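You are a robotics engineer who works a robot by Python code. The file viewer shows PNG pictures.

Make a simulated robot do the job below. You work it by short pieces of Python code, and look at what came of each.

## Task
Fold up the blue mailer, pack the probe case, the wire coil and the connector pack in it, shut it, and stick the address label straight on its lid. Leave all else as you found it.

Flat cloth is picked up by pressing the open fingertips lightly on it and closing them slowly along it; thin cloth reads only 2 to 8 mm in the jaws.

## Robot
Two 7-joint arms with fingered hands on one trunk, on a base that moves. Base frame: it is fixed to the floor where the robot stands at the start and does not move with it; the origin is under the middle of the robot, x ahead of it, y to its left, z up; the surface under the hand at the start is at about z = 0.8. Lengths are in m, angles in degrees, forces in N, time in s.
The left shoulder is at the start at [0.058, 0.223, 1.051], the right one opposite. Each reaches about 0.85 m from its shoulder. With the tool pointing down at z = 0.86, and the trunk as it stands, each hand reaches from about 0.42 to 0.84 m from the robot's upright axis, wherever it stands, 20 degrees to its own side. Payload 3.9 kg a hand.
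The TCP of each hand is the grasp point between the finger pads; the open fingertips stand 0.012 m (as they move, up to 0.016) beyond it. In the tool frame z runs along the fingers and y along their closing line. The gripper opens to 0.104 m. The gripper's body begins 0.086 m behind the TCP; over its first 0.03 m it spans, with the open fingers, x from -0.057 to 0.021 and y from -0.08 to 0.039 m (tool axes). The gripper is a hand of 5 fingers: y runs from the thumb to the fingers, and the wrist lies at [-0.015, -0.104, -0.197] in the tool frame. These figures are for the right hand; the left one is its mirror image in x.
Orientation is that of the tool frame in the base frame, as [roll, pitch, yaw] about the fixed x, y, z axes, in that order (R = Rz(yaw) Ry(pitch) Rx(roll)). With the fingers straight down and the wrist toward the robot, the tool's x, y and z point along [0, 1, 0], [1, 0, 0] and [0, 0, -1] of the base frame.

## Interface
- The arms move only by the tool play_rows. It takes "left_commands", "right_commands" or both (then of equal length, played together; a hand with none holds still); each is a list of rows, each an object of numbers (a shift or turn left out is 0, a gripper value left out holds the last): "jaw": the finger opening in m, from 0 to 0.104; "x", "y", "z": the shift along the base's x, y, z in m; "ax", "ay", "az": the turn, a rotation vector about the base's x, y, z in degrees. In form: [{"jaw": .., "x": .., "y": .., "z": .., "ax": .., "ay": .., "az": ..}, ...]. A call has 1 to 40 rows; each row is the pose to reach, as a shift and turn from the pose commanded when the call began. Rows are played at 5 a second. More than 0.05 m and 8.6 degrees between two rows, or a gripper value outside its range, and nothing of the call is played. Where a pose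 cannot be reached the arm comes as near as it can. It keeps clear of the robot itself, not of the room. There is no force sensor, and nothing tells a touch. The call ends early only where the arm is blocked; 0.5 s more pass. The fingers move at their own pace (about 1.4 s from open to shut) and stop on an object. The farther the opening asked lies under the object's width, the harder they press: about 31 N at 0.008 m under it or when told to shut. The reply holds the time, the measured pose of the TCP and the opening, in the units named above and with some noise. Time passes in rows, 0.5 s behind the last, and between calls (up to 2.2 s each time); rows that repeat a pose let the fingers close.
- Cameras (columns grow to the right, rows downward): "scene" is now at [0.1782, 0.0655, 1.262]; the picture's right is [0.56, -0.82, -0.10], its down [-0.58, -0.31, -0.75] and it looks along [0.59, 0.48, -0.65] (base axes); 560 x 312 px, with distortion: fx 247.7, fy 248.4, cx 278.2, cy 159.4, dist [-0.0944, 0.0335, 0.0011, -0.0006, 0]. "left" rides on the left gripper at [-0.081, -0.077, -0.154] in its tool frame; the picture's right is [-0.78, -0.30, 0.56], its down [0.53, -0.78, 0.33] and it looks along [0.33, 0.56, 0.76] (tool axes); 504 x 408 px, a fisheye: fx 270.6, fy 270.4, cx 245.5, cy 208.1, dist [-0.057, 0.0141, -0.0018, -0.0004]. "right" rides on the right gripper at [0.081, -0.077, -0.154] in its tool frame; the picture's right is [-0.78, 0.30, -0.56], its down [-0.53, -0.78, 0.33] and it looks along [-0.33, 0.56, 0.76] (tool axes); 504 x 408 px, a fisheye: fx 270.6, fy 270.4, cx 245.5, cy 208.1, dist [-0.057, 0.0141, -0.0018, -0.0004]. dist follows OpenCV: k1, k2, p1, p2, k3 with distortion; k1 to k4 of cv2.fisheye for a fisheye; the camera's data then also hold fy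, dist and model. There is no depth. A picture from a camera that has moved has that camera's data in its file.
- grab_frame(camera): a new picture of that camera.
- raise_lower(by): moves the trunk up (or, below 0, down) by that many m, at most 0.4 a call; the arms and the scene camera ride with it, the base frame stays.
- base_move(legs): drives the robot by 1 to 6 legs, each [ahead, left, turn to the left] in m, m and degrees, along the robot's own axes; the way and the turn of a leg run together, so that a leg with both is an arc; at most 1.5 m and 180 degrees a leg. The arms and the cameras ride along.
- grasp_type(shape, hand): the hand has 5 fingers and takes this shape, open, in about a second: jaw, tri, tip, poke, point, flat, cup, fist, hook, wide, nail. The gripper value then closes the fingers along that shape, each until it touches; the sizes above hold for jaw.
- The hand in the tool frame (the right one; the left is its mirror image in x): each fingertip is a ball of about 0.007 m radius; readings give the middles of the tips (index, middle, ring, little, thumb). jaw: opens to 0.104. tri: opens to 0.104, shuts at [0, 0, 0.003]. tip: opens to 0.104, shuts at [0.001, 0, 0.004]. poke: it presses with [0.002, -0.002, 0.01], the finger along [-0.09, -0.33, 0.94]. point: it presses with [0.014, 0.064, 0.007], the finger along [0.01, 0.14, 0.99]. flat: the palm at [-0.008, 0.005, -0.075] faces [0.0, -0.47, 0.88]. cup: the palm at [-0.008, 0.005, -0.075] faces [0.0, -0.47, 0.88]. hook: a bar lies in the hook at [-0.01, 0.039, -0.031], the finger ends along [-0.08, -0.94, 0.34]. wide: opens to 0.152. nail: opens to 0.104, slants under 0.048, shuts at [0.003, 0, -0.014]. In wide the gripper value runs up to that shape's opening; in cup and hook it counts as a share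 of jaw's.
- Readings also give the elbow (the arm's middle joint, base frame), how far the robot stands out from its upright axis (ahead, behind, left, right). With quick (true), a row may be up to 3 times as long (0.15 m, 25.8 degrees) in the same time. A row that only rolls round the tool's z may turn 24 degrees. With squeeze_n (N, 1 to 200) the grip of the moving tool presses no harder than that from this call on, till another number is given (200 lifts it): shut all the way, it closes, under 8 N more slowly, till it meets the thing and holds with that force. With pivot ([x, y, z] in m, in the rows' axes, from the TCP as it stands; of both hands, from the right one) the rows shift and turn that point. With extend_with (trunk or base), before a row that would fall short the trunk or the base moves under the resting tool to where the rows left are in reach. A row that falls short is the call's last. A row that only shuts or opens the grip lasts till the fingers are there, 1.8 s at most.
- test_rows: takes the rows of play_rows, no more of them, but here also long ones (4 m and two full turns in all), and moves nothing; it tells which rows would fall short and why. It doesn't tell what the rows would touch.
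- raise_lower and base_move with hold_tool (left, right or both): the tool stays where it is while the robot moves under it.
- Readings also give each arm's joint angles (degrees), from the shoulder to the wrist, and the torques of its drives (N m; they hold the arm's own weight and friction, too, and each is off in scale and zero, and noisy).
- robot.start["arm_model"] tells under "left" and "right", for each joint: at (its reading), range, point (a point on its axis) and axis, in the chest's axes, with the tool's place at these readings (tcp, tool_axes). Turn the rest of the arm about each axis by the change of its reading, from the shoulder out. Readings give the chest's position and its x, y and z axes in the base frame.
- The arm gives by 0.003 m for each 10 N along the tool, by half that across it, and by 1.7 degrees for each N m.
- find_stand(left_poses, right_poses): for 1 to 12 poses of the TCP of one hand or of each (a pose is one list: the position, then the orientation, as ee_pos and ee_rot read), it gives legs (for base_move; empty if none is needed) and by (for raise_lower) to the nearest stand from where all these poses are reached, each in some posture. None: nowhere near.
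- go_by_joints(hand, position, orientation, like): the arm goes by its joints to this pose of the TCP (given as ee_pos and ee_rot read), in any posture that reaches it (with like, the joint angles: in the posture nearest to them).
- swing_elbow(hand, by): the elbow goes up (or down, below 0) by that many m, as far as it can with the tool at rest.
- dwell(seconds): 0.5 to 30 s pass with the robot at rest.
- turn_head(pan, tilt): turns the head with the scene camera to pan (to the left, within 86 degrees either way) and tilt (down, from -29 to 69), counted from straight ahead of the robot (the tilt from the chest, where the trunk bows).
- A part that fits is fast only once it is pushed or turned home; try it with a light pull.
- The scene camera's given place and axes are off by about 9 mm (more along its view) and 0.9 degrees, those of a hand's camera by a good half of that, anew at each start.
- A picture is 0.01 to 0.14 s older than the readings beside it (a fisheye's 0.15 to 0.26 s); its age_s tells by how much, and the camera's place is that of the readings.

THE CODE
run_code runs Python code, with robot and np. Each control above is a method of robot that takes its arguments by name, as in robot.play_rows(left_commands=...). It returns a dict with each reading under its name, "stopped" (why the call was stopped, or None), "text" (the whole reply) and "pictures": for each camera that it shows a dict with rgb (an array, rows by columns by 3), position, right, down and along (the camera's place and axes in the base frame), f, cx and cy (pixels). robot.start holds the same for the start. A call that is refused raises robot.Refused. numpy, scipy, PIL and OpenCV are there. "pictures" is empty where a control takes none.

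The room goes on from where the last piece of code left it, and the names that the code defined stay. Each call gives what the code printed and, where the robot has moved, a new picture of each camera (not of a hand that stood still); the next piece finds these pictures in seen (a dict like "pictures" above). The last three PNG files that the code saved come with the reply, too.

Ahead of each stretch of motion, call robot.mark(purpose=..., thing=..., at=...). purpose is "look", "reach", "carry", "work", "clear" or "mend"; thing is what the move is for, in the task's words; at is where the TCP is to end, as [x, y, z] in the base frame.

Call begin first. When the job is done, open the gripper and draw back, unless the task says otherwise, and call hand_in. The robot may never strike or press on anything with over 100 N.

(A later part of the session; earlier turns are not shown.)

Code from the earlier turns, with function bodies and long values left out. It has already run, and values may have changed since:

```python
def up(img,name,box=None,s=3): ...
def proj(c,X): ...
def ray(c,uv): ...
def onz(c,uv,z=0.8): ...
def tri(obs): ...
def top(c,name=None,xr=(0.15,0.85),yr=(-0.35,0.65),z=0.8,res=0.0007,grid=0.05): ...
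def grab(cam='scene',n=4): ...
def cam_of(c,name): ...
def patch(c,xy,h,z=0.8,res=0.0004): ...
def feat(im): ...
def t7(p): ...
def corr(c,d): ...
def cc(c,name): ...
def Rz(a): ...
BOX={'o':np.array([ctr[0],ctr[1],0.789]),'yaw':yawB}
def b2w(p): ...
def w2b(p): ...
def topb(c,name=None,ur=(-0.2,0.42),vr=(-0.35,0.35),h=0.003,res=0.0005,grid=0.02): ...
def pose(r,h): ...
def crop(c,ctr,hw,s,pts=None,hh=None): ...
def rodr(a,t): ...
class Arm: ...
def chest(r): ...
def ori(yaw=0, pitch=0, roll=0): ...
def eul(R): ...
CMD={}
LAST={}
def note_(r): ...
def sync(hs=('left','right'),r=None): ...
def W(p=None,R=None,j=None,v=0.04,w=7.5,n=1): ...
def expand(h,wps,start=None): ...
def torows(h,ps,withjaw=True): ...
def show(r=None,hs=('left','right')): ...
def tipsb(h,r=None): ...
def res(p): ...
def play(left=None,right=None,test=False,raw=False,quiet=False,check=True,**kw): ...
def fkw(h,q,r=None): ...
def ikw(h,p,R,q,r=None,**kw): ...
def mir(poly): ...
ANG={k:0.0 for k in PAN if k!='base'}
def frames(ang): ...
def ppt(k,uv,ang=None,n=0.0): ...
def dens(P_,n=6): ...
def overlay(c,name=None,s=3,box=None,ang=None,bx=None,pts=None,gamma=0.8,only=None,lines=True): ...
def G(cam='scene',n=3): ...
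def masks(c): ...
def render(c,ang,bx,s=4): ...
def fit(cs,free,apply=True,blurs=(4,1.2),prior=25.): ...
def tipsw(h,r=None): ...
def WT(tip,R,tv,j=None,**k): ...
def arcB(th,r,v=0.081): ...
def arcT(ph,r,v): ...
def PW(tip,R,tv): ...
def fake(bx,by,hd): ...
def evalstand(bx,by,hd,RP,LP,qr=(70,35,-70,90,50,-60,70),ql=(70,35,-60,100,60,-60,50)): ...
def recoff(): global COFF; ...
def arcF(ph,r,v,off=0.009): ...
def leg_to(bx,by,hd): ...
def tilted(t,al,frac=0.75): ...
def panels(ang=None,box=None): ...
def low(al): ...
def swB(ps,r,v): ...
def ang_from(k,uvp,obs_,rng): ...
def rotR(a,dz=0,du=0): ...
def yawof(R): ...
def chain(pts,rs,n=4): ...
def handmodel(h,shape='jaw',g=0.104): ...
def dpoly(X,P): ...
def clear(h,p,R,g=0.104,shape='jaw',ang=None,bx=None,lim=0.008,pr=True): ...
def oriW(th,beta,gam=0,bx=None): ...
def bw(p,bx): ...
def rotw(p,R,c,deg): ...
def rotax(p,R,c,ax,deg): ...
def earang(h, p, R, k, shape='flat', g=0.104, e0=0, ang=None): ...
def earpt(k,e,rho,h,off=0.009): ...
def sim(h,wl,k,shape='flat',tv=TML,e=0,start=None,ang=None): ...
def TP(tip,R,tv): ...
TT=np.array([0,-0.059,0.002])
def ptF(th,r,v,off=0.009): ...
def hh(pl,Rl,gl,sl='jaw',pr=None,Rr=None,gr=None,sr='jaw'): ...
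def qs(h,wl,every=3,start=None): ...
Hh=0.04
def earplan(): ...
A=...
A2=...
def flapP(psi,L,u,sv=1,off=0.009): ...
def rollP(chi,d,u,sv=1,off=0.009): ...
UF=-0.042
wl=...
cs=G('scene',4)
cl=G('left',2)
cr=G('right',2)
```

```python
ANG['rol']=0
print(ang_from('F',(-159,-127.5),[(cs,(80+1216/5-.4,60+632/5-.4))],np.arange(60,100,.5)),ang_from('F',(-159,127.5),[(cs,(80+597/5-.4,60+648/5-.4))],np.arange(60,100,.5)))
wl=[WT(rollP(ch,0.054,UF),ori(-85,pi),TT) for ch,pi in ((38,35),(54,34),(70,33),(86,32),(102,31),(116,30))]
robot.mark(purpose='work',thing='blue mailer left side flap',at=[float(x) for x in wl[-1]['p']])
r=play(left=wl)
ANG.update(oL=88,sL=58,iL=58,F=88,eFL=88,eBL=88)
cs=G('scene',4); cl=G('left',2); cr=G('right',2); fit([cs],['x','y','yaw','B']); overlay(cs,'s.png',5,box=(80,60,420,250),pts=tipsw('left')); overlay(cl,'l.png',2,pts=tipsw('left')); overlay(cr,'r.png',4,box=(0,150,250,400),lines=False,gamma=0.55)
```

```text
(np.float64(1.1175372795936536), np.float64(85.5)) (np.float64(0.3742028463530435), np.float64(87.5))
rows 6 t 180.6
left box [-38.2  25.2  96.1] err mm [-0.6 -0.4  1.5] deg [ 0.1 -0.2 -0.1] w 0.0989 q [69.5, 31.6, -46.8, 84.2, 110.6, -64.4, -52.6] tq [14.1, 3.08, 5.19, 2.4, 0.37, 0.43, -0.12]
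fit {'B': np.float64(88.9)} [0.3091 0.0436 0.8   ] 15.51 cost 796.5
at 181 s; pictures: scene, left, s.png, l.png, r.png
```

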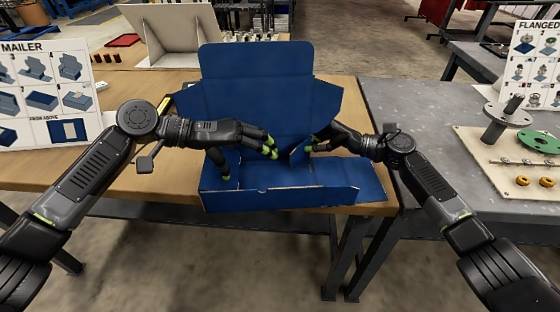

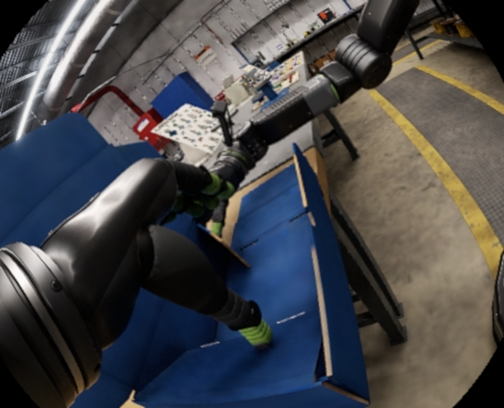

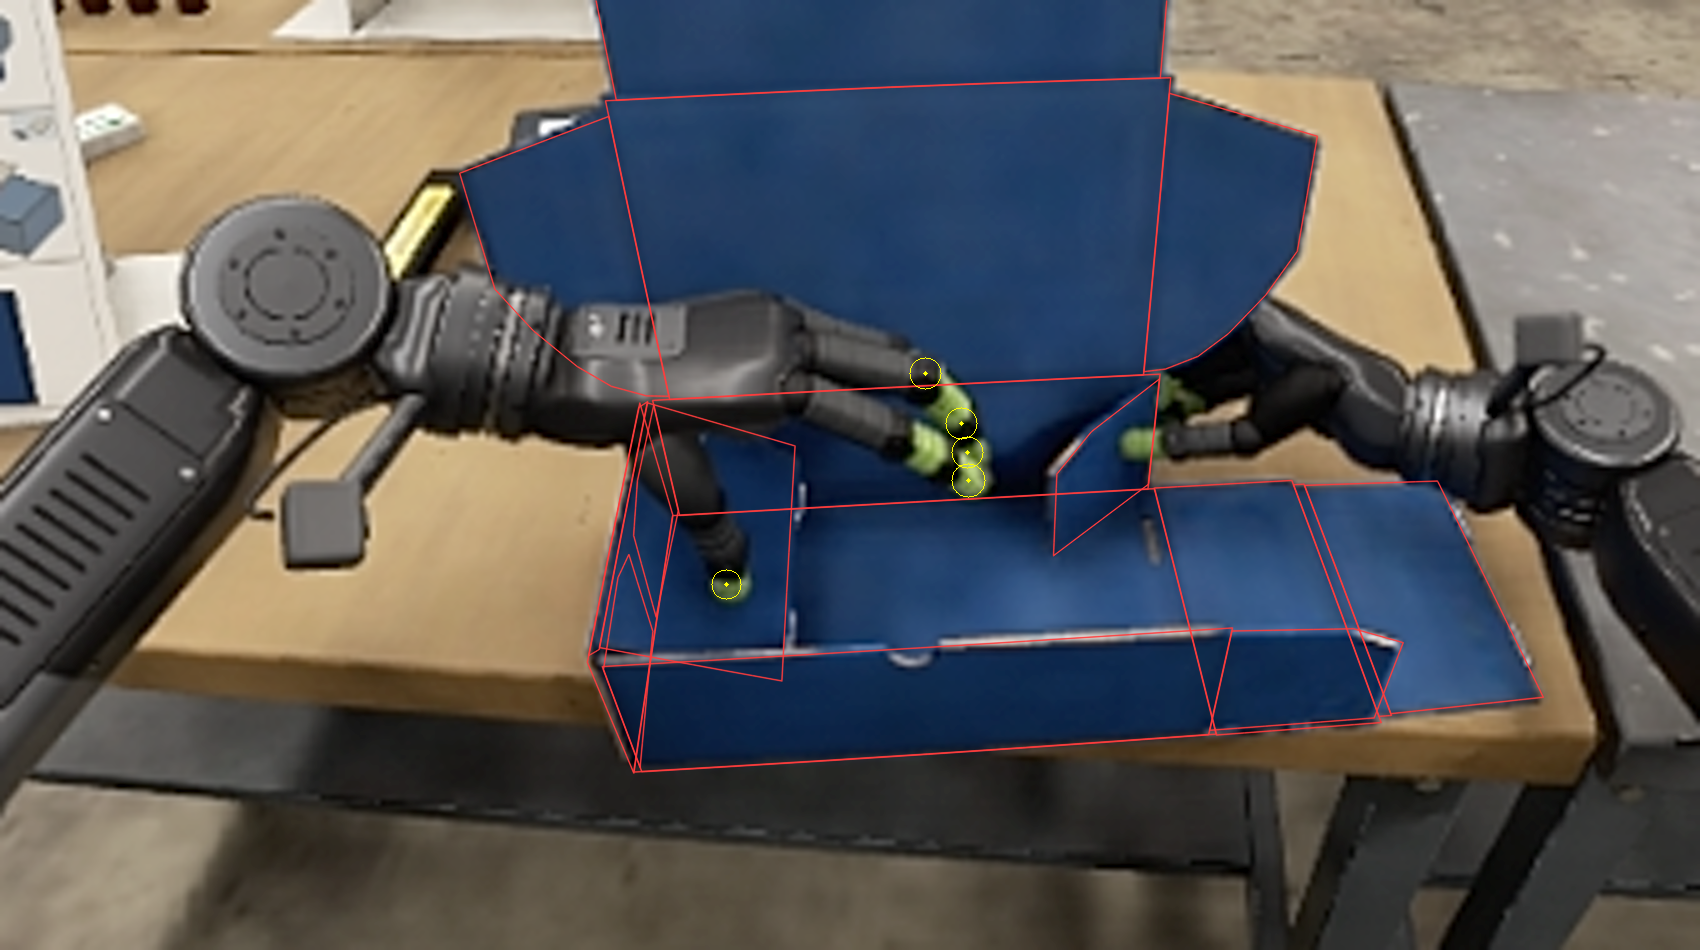

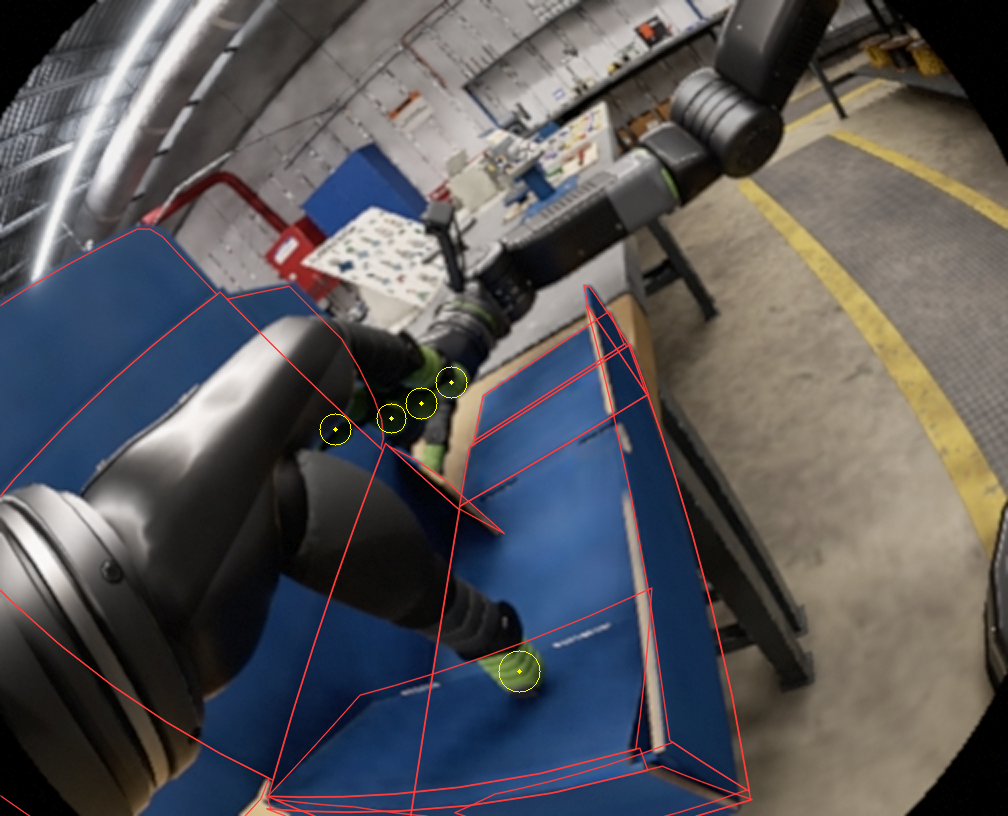

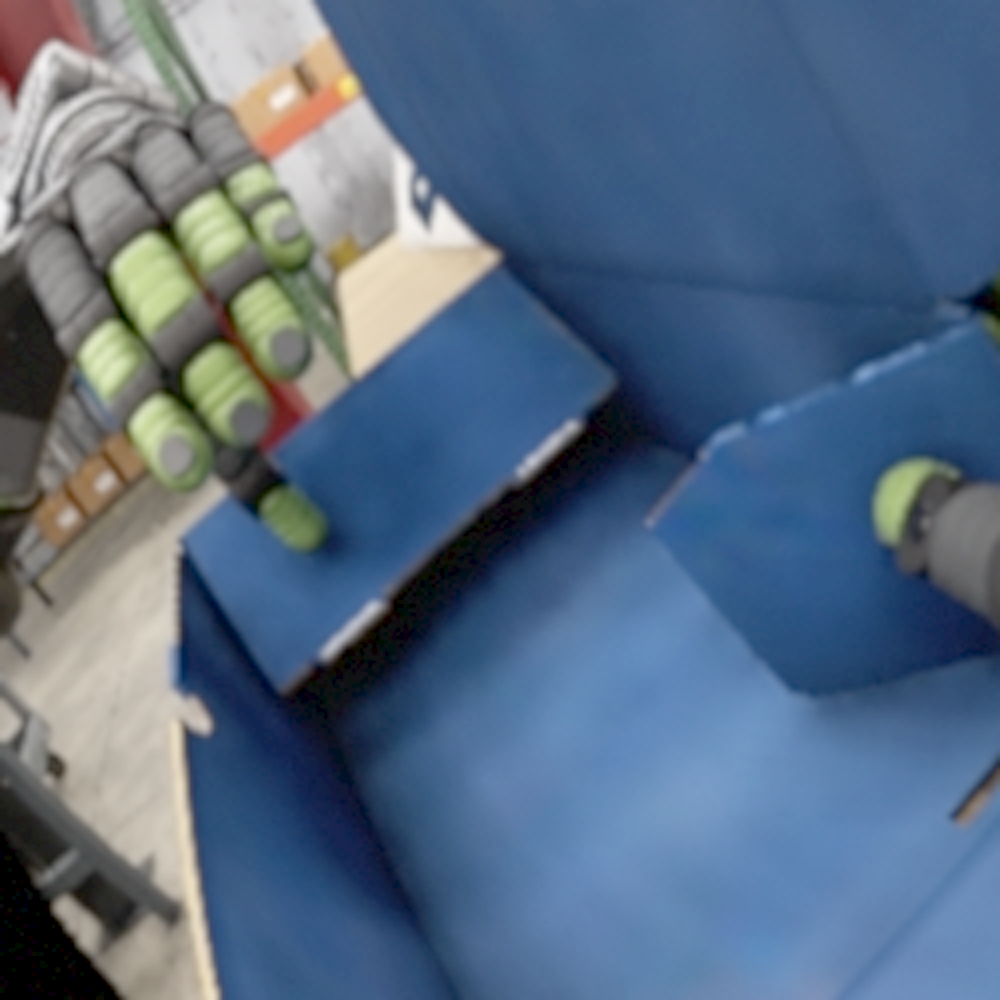

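```python
UP=-0.02
wl=[WT([-0.04,0.078,0.095],ori(-85,31),TT,v=0.02),WT([-0.036,0.108,0.135],ori(-86,33),TT,v=0.03),WT([-0.03,0.17,0.14],ori(-87,37),TT),WT([UP,0.218,0.085],ori(-88,42),TT)]
robot.mark(purpose='reach',thing='blue mailer left side wall',at=[float(x) for x in wl[-1]['p']])
r=play(left=wl)
ANG.update(oL=62,sL=40,iL=40,F=90,eFL=82,eBL=84)
cs=G('scene',4); cl=G('left',2); cr=G('right',2); fit([cs],['x','y','yaw','B']); overlay(cs,'s.png',5,box=(80,60,420,250),pts=tipsw('left')); overlay(cl,'l.png',2,pts=tipsw('left')); overlay(cr,'r.png',4,box=(0,150,250,400),gamma=0.55)
```

```text
rows 8 t 182.8
left box [-18.  175.9 125.6] err mm [ 0.5  0.4 -0.4] deg [-0.4 -0.  -0.3] w 0.0994 q [64.6, 40.7, -32.7, 70.8, 128.9, -81.3, -70.3] tq [16.12, 4.51, 4.97, 3.71, 0.98, 0.27, -0.12]
fit {'B': np.float64(88.7)} [0.3089 0.0448 0.8   ] 15.42 cost 660.4
at 183 s; pictures: scene, left, s.png, l.png, r.png
```

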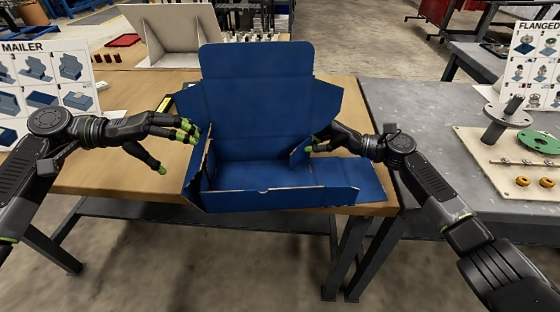

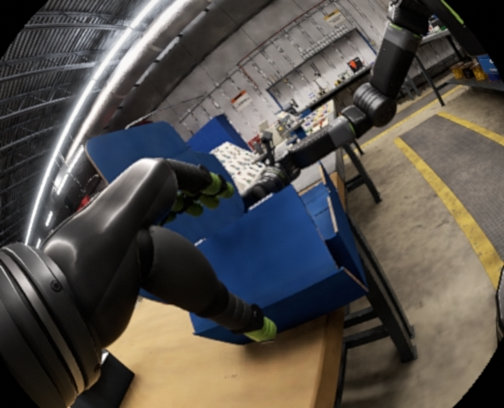

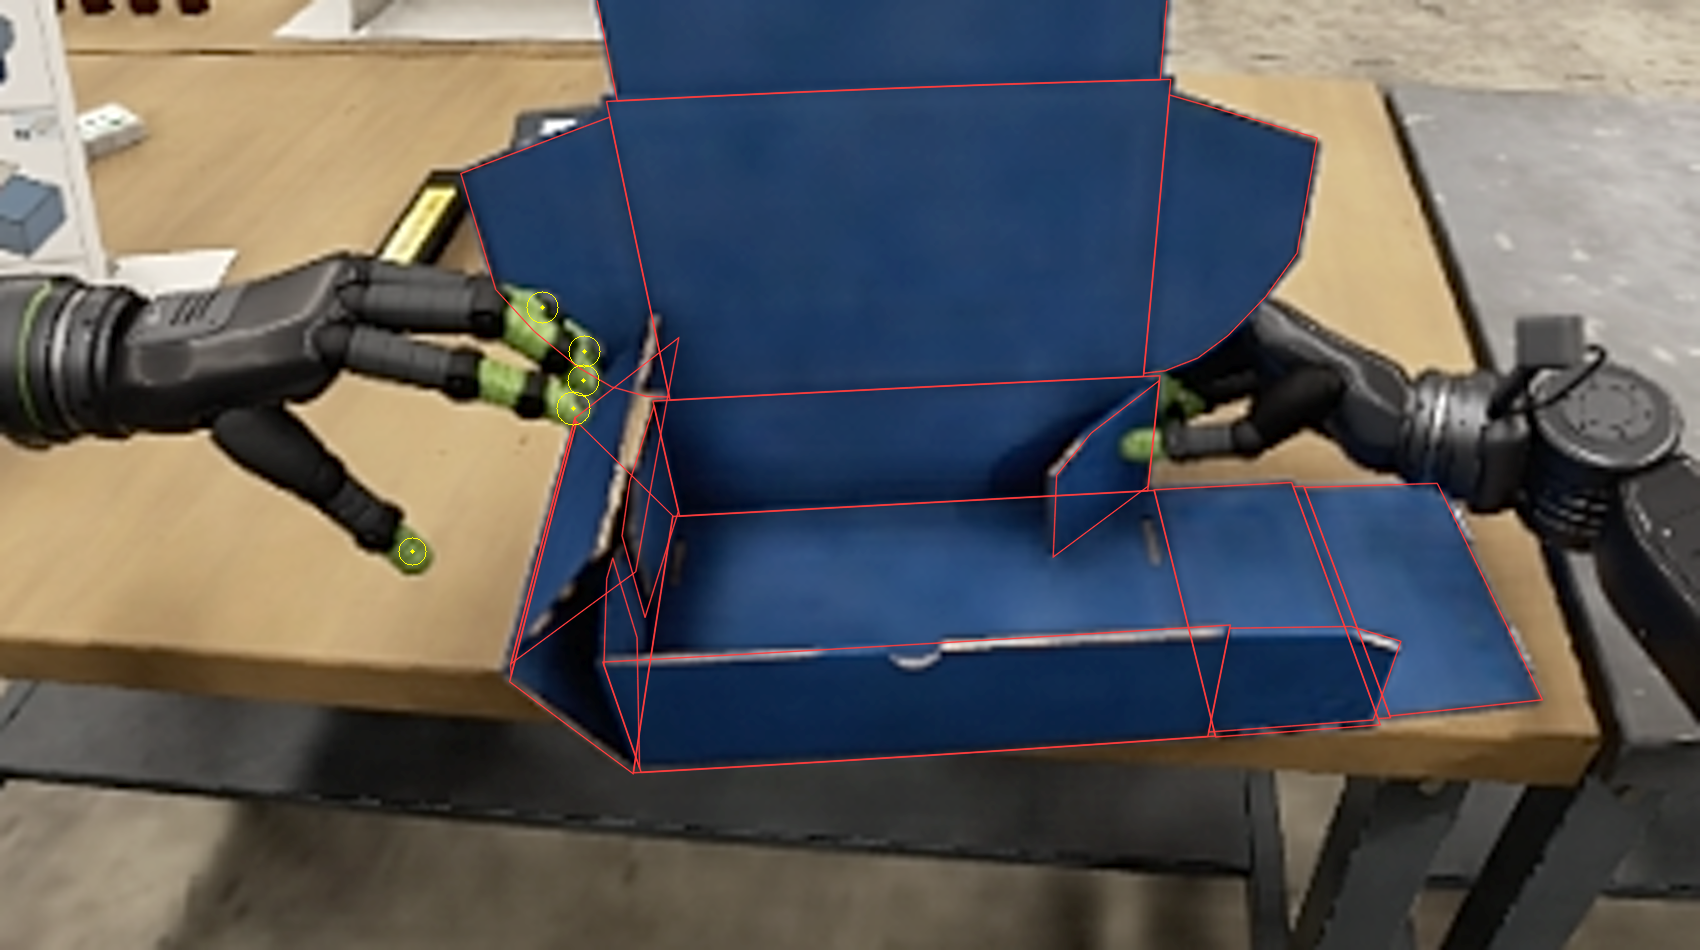

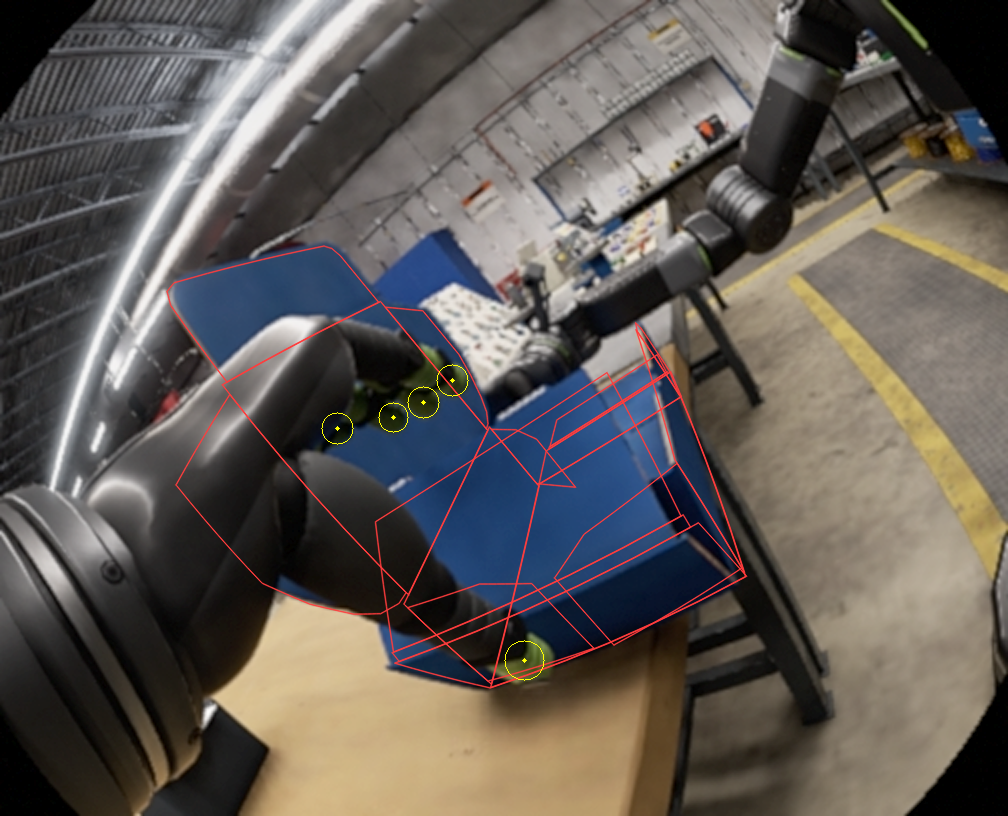

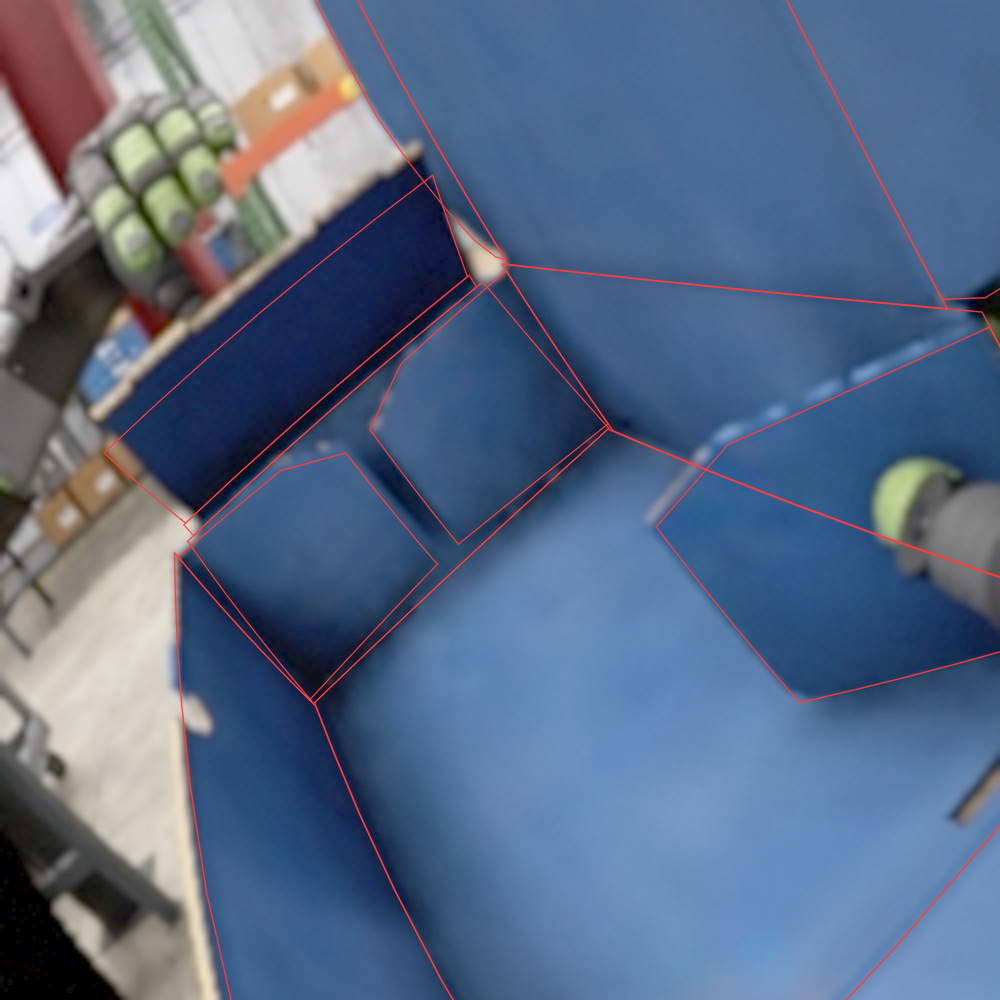

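```python
ANG.update(oL=61,sL=35,iL=35)
def rollplan(side,cfg,UP,d=0.052,yaw=None):
    sv=1 if side=='L' else -1; out=[]; angs=[]
    for a,ch,pi,gap in cfg:
        A=dict(ANG); A.update({'o'+side:a,'s'+side:ch/2,'i'+side:ch/2})
        f=ppt('i'+side,(0,sv*(214.5+d*1000)),A,n=-8.5); f[0]=UP
        R=ori(-90*sv,pi); vt=0.1395+gap
        g=float(np.clip((vt-sv*f[1])/np.cos(np.radians(pi))-0.014,0,0.104))
        out.append(W(b2w(f)-R@np.array([0,g/2+0.007,0.004]),R,g)); angs.append(A)
    return out,angs
cfg=[(61,66,42,0.08),(63,71,41,0.07),(72,76,39,0.045),(81,82,36,0.028),(89,91,32,0.014),(90,105,27,0.004),(90,120,21,0.001),(90,135,15,0),(90,150,9,0),(90,163,4,0),(90,173,1,0),(90,181,0,-0.001)]
wl,angs=rollplan('L',cfg,UP)
for w,A in zip(wl,angs):
    print(w2b(w['p']).round(3),round(w['j'],3),w2b(w['p']+w['R']@[0,-w['j']/2-0.007,0.002]).round(3),end=''); clear('left',w['p'],w['R'],w['j'],ang=A,lim=0.005)
r=play(left=wl,test=True)
```

```text
[-0.02   0.184  0.09 ] 0.088 [-0.02   0.221  0.055]   index-iL:1 middle-iL:0 ring-iL:4
[-0.02   0.175  0.09 ] 0.084 [-0.02   0.211  0.056]   index-iL:1 middle-iL:0 ring-iL:4
[-0.02   0.151  0.09 ] 0.078 [-0.02   0.186  0.059]   index-iL:1 middle-iL:0 ring-iL:4
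[-0.02   0.132  0.082] 0.078 [-0.02   0.169  0.053]   index-iL:1 middle-iL:0 ring-iL:4
[-0.02   0.117  0.071] 0.077 [-0.02   0.155  0.045]   index-iL:1 middle-iL:0 ring-iL:3
[-0.02   0.11   0.063] 0.064 [-0.02   0.144  0.043]   index-iL:1 middle-iL:0 ring-iL:3 thumb-eFL:0
[-0.02   0.11   0.055] 0.055 [-0.02   0.141  0.04 ]   index-iL:1 middle-iL:0 ring-iL:3 thumb-eFL:-3 thumb-oL:3
[-0.02   0.112  0.046] 0.045 [-0.02   0.14   0.037]   index-iL:1 middle-iL:0 ring-iL:2 thumb-eFL:-4 thumb-oL:1
[-0.02   0.116  0.04 ] 0.034 [-0.02   0.14   0.034]   index-iL:0 middle-iL:0 ring-iL:1 thumb-eFL:-4 thumb-oL:1
[-0.02   0.121  0.035] 0.024 [-0.02   0.14   0.032]   index-iL:0 middle-iL:0 ring-iL:1 little-iL:4 thumb-eFL:-4 thumb-oL:1
[-0.02   0.125  0.032] 0.015 [-0.02  0.14  0.03]   index-iL:0 middle-iL:0 ring-iL:0 little-iL:2 thumb-eFL:-4 thumb-oL:1
[-0.02   0.128  0.031] 0.007 [-0.02   0.138  0.029]   index-iL:0 middle-iL:0 ring-iL:0 little-iL:0 thumb-eFL:-5 thumb-oL:0
12 rows: every row is in reach
left fingertips at the last pose, as now bent (base frame): [[0.264, 0.106, 0.828], [0.282, 0.11, 0.827], [0.297, 0.113, 0.83], [0.311, 0.121, 0.85], [0.24, 0.222, 0.829]]
at 183 s; pictures: scene
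```

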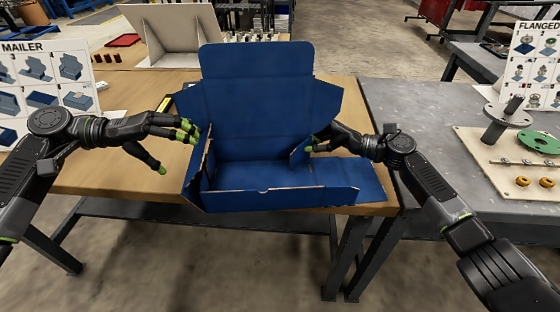

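```python
for w,g in zip(wl[:5],(0.09,0.085,0.08,0.08,0.076)): w['j']=g
wl[0]['n']=2
robot.mark(purpose='work',thing='blue mailer left side wall',at=[float(x) for x in wl[-1]['p']])
r=play(left=wl+[W(n=2)]); show(r,['right'])
ANG.update(oL=90,sL=90,iL=90,eFL=90,eBL=90)
cs=G('scene',4); cl=G('left',2); cr=G('right',3); fit([cs],['x','y','yaw','B']); overlay(cs,'s.png',5,box=(80,60,420,250),pts=tipsw('left')); overlay(cl,'l.png',2,pts=tipsw('left')); overlay(cr,'r.png',6,box=(20,190,200,360),gamma=0.55,lines=False)
print(tipsb('left').round(4))
```

```text
rows 15 t 186.4
left box [-20.4 128.2  31. ] err mm [-0.4  0.2  0.5] deg [-0.3  0.2 -0.1] w 0.032 q [78.3, 34.5, -57.4, 77.6, 97.6, -81.5, -53.1] tq [15.95, 3.69, 5.46, 1.71, 0.13, -0.28, -0.11]
right box [  75.6 -112.    56.4] err mm [-1.  -0.8  3.4] deg [0.1 0.4 0.3] w 0.0116 q [59.2, 28.5, -36.4, 60.0, 123.4, -51.0, -15.8] tq [16.09, 5.35, 3.91, 4.16, 0.36, 0.73, -0.04]
fit {'B': np.float64(89.9)} [0.3109 0.0472 0.8   ] 15.04 cost 860.2
[[-0.0292  0.1014  0.0265]
 [-0.0141  0.0984  0.0282]
 [ 0.0046  0.1018  0.0313]
 [ 0.0198  0.1008  0.0445]
 [-0.025   0.1391  0.0297]]
at 186 s; pictures: scene, left, s.png, l.png, r.png
```

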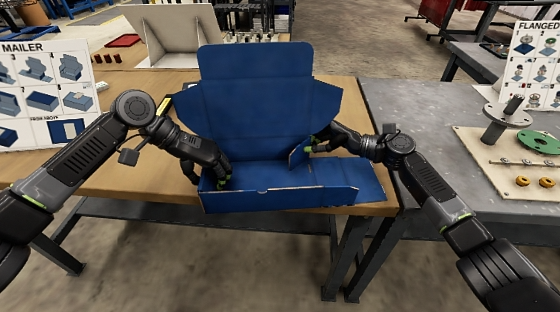

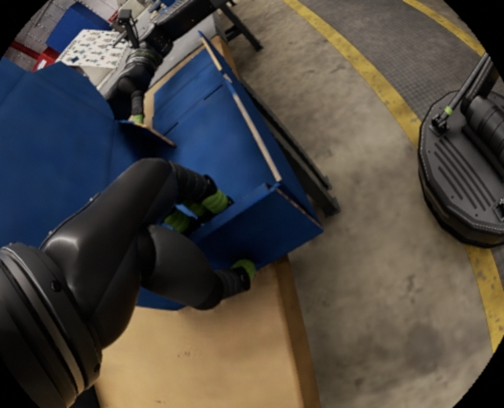

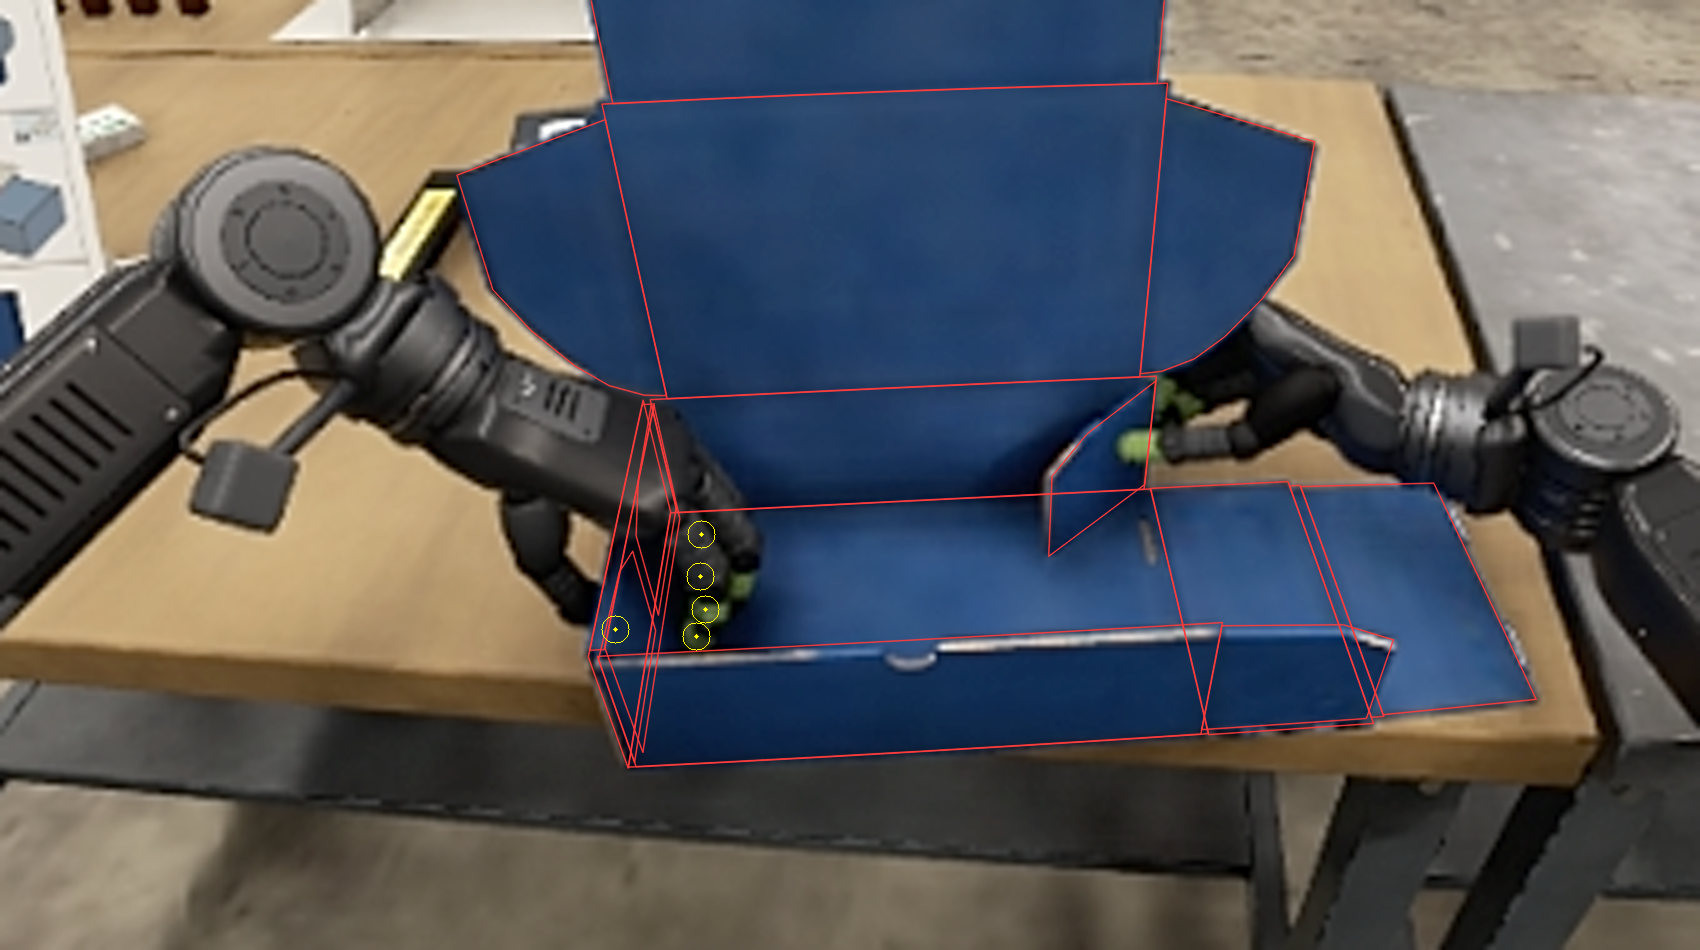

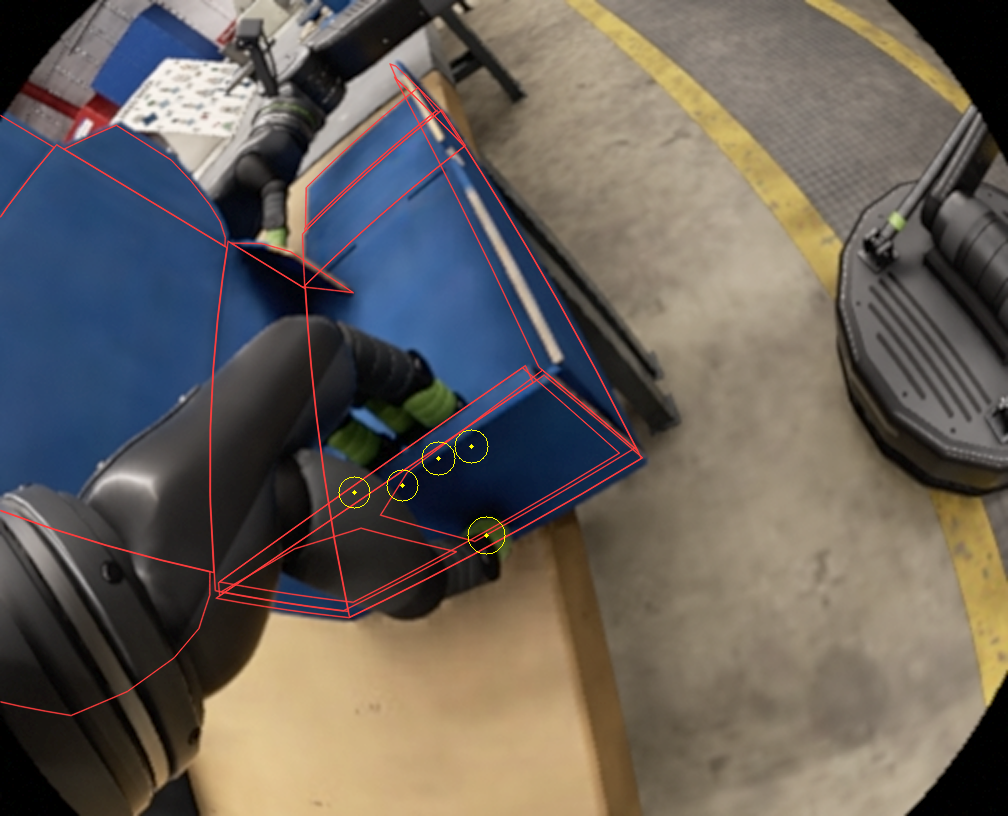

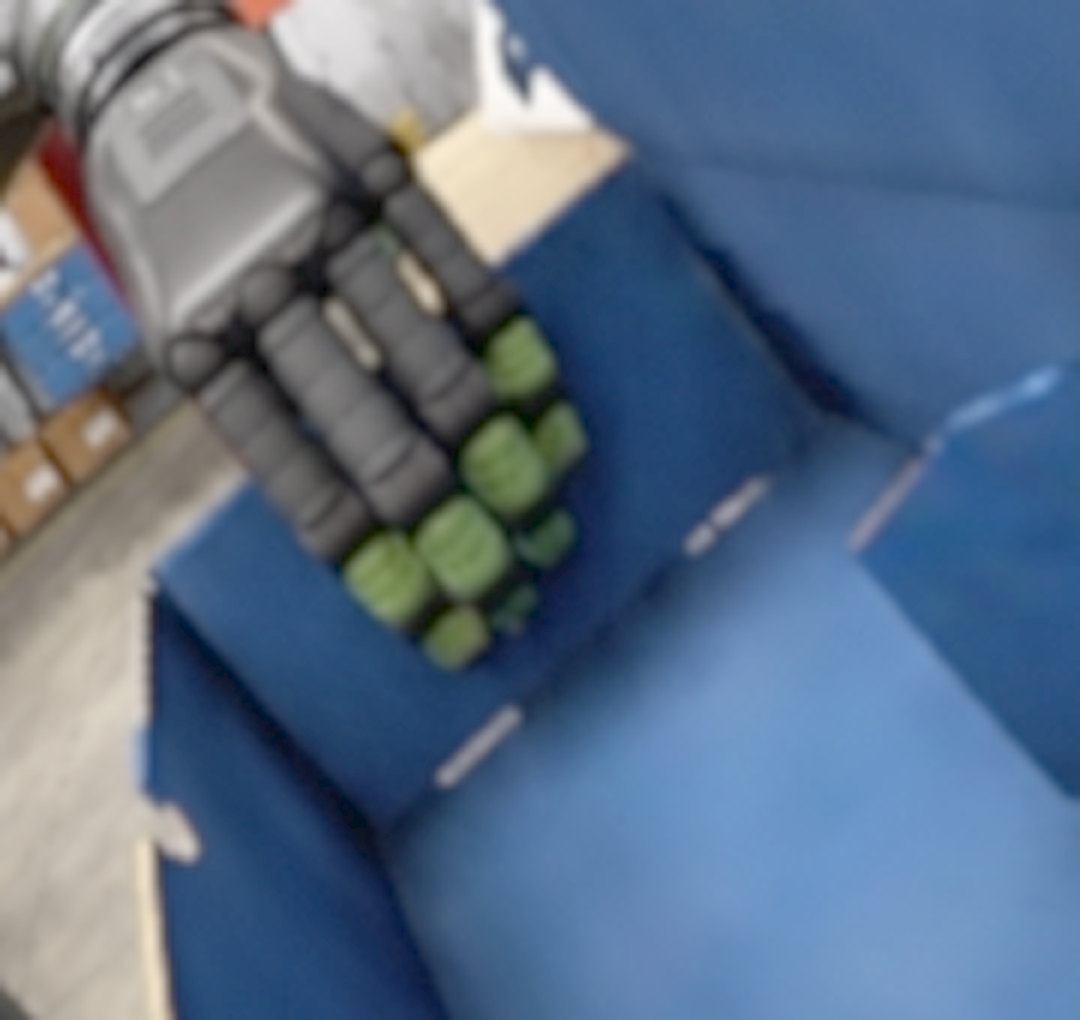

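```python
for px in ((440,782),(520,711),(690,552),(768,483)):
    uv=(20+px[0]/6-.42,190+px[1]/6-.42)
    print([w2b(onz(cr,uv,z)).round(4) for z in (0.803,0.806)])
print(LAST['left_fingertips'])
ANG.update(sL=82,iL=82)
overlay(cr,'r.png',6,box=(20,190,200,360),gamma=0.55,only=['iL','base','sL'])
overlay(cl,'l.png',6,box=(190,150,340,280),gamma=0.5,lines=False)
```

```text
[array([[-0.0579,  0.1022,  0.003 ]]), array([[-0.0569,  0.0953,  0.006 ]])]
[array([[-0.0302,  0.1002,  0.003 ]]), array([[-0.0297,  0.0934,  0.006 ]])]
[array([[0.0282, 0.1004, 0.003 ]]), array([[0.0276, 0.0935, 0.006 ]])]
[array([[0.0541, 0.0992, 0.003 ]]), array([[0.053 , 0.0923, 0.006 ]])]
[[-0.0054, 0.0249, 0.0046], [0.0096, 0.0279, 0.0029], [0.0283, 0.0246, -0.0003], [0.0435, 0.0258, -0.0135], [-0.0011, -0.0128, 0.0012]]
at 186 s; pictures: r.png, l.png
```

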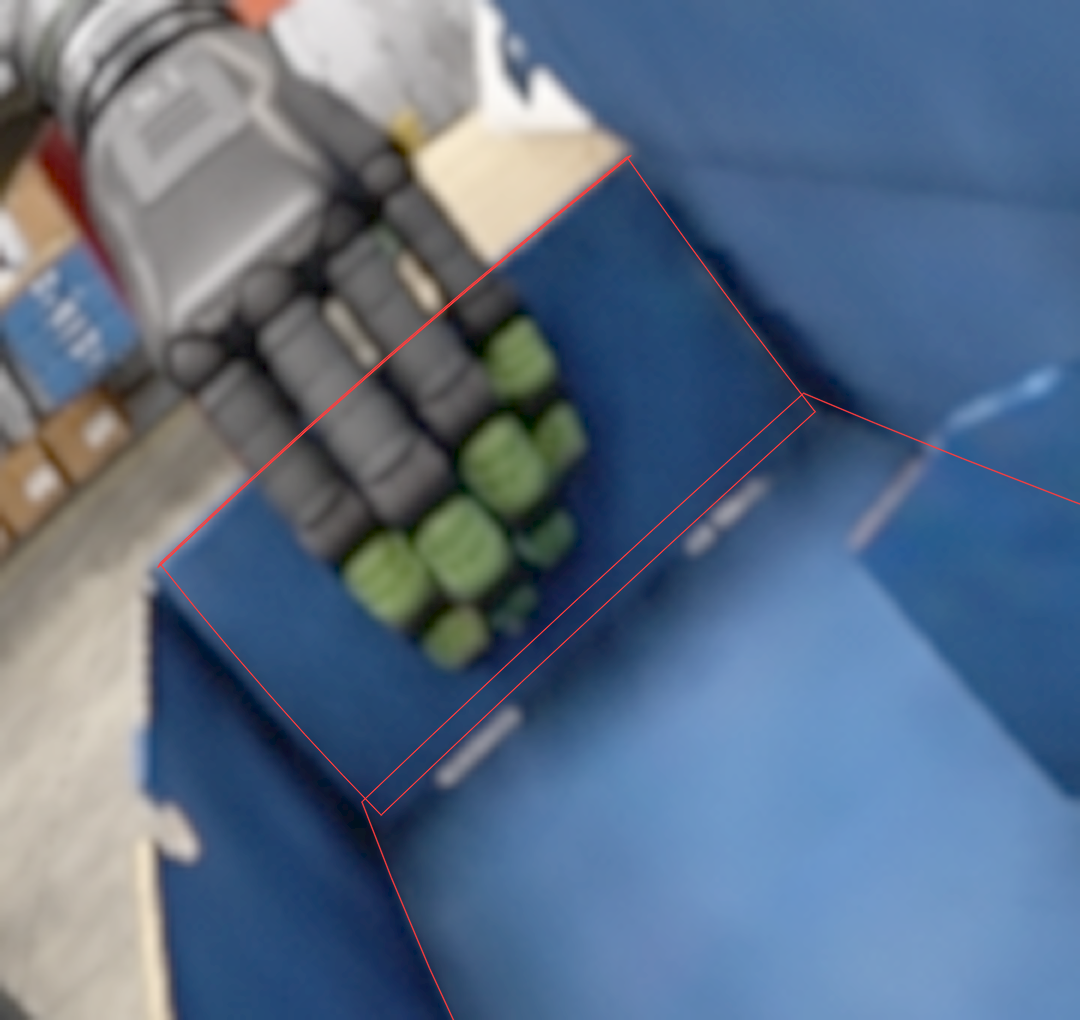

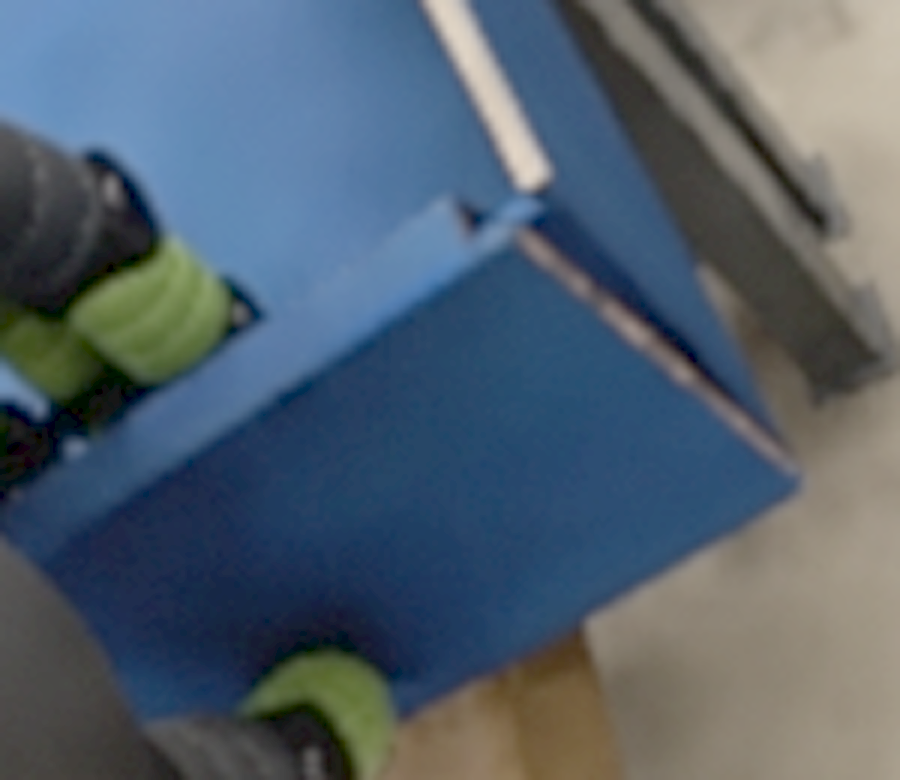

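```python
p0,R0_,_=CMD['left']; th=p0+R0_@np.array([0,-0.0125,0.002]); axU=Rz(BOX['yaw'])@[1.,0,0]
p1,R1=rotax(p0,R0_,th,axU,-10)
print(w2b(p0+R0_@[0,0.025,0.004]),w2b(p1+R1@[0,0.025,0.004]))
robot.mark(purpose='work',thing='blue mailer left side wall',at=[float(x) for x in p1])
r=play(left=[W(p0,R0_,0.0),W(p1,R1,n=4),W(n=3)],squeeze_n=200); show(r,['right'])
cs=G('scene',4); cl=G('left',2); cr=G('right',3); fit([cs],['x','y','yaw','B']); overlay(cs,'s.png',5,box=(80,60,420,250),pts=tipsw('left')); overlay(cl,'l.png',6,box=(190,150,340,280),gamma=0.5,lines=False); overlay(cr,'r.png',6,box=(20,190,200,360),gamma=0.55,lines=False)
print(tipsb('left').round(4))
```

```text
[-0.0233  0.1011  0.0265] [-0.0233  0.1013  0.033 ]
rows 8 t 188.5
left box [-24.9 128.5  33.1] err mm [-1.5  1.9  0.5] deg [ 0.1  0.1 -0. ] w 0.0218 q [73.3, 36.5, -52.0, 77.1, 103.7, -78.7, -58.5] tq [16.32, 1.73, 6.46, 3.36, 1.19, 1.08, -0.02]
right box [  73.4 -114.    55.4] err mm [-1.3 -1.6  2.4] deg [0.1 0.5 0.1] w 0.0111 q [59.3, 28.6, -36.4, 59.9, 123.4, -51.1, -15.8] tq [16.83, 2.58, 3.54, 6.01, 0.6, -0.05, -0.06]
fit {'B': np.float64(90.6)} [0.3143 0.0437 0.8   ] 15.28 cost 764.7
[[-0.0323  0.1128  0.0325]
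 [-0.0162  0.113   0.0335]
 [ 0.0015  0.1142  0.0369]
 [ 0.0147  0.1147  0.0483]
 [-0.0277  0.1405  0.0316]]
at 189 s; pictures: scene, left, s.png, l.png, r.png
```

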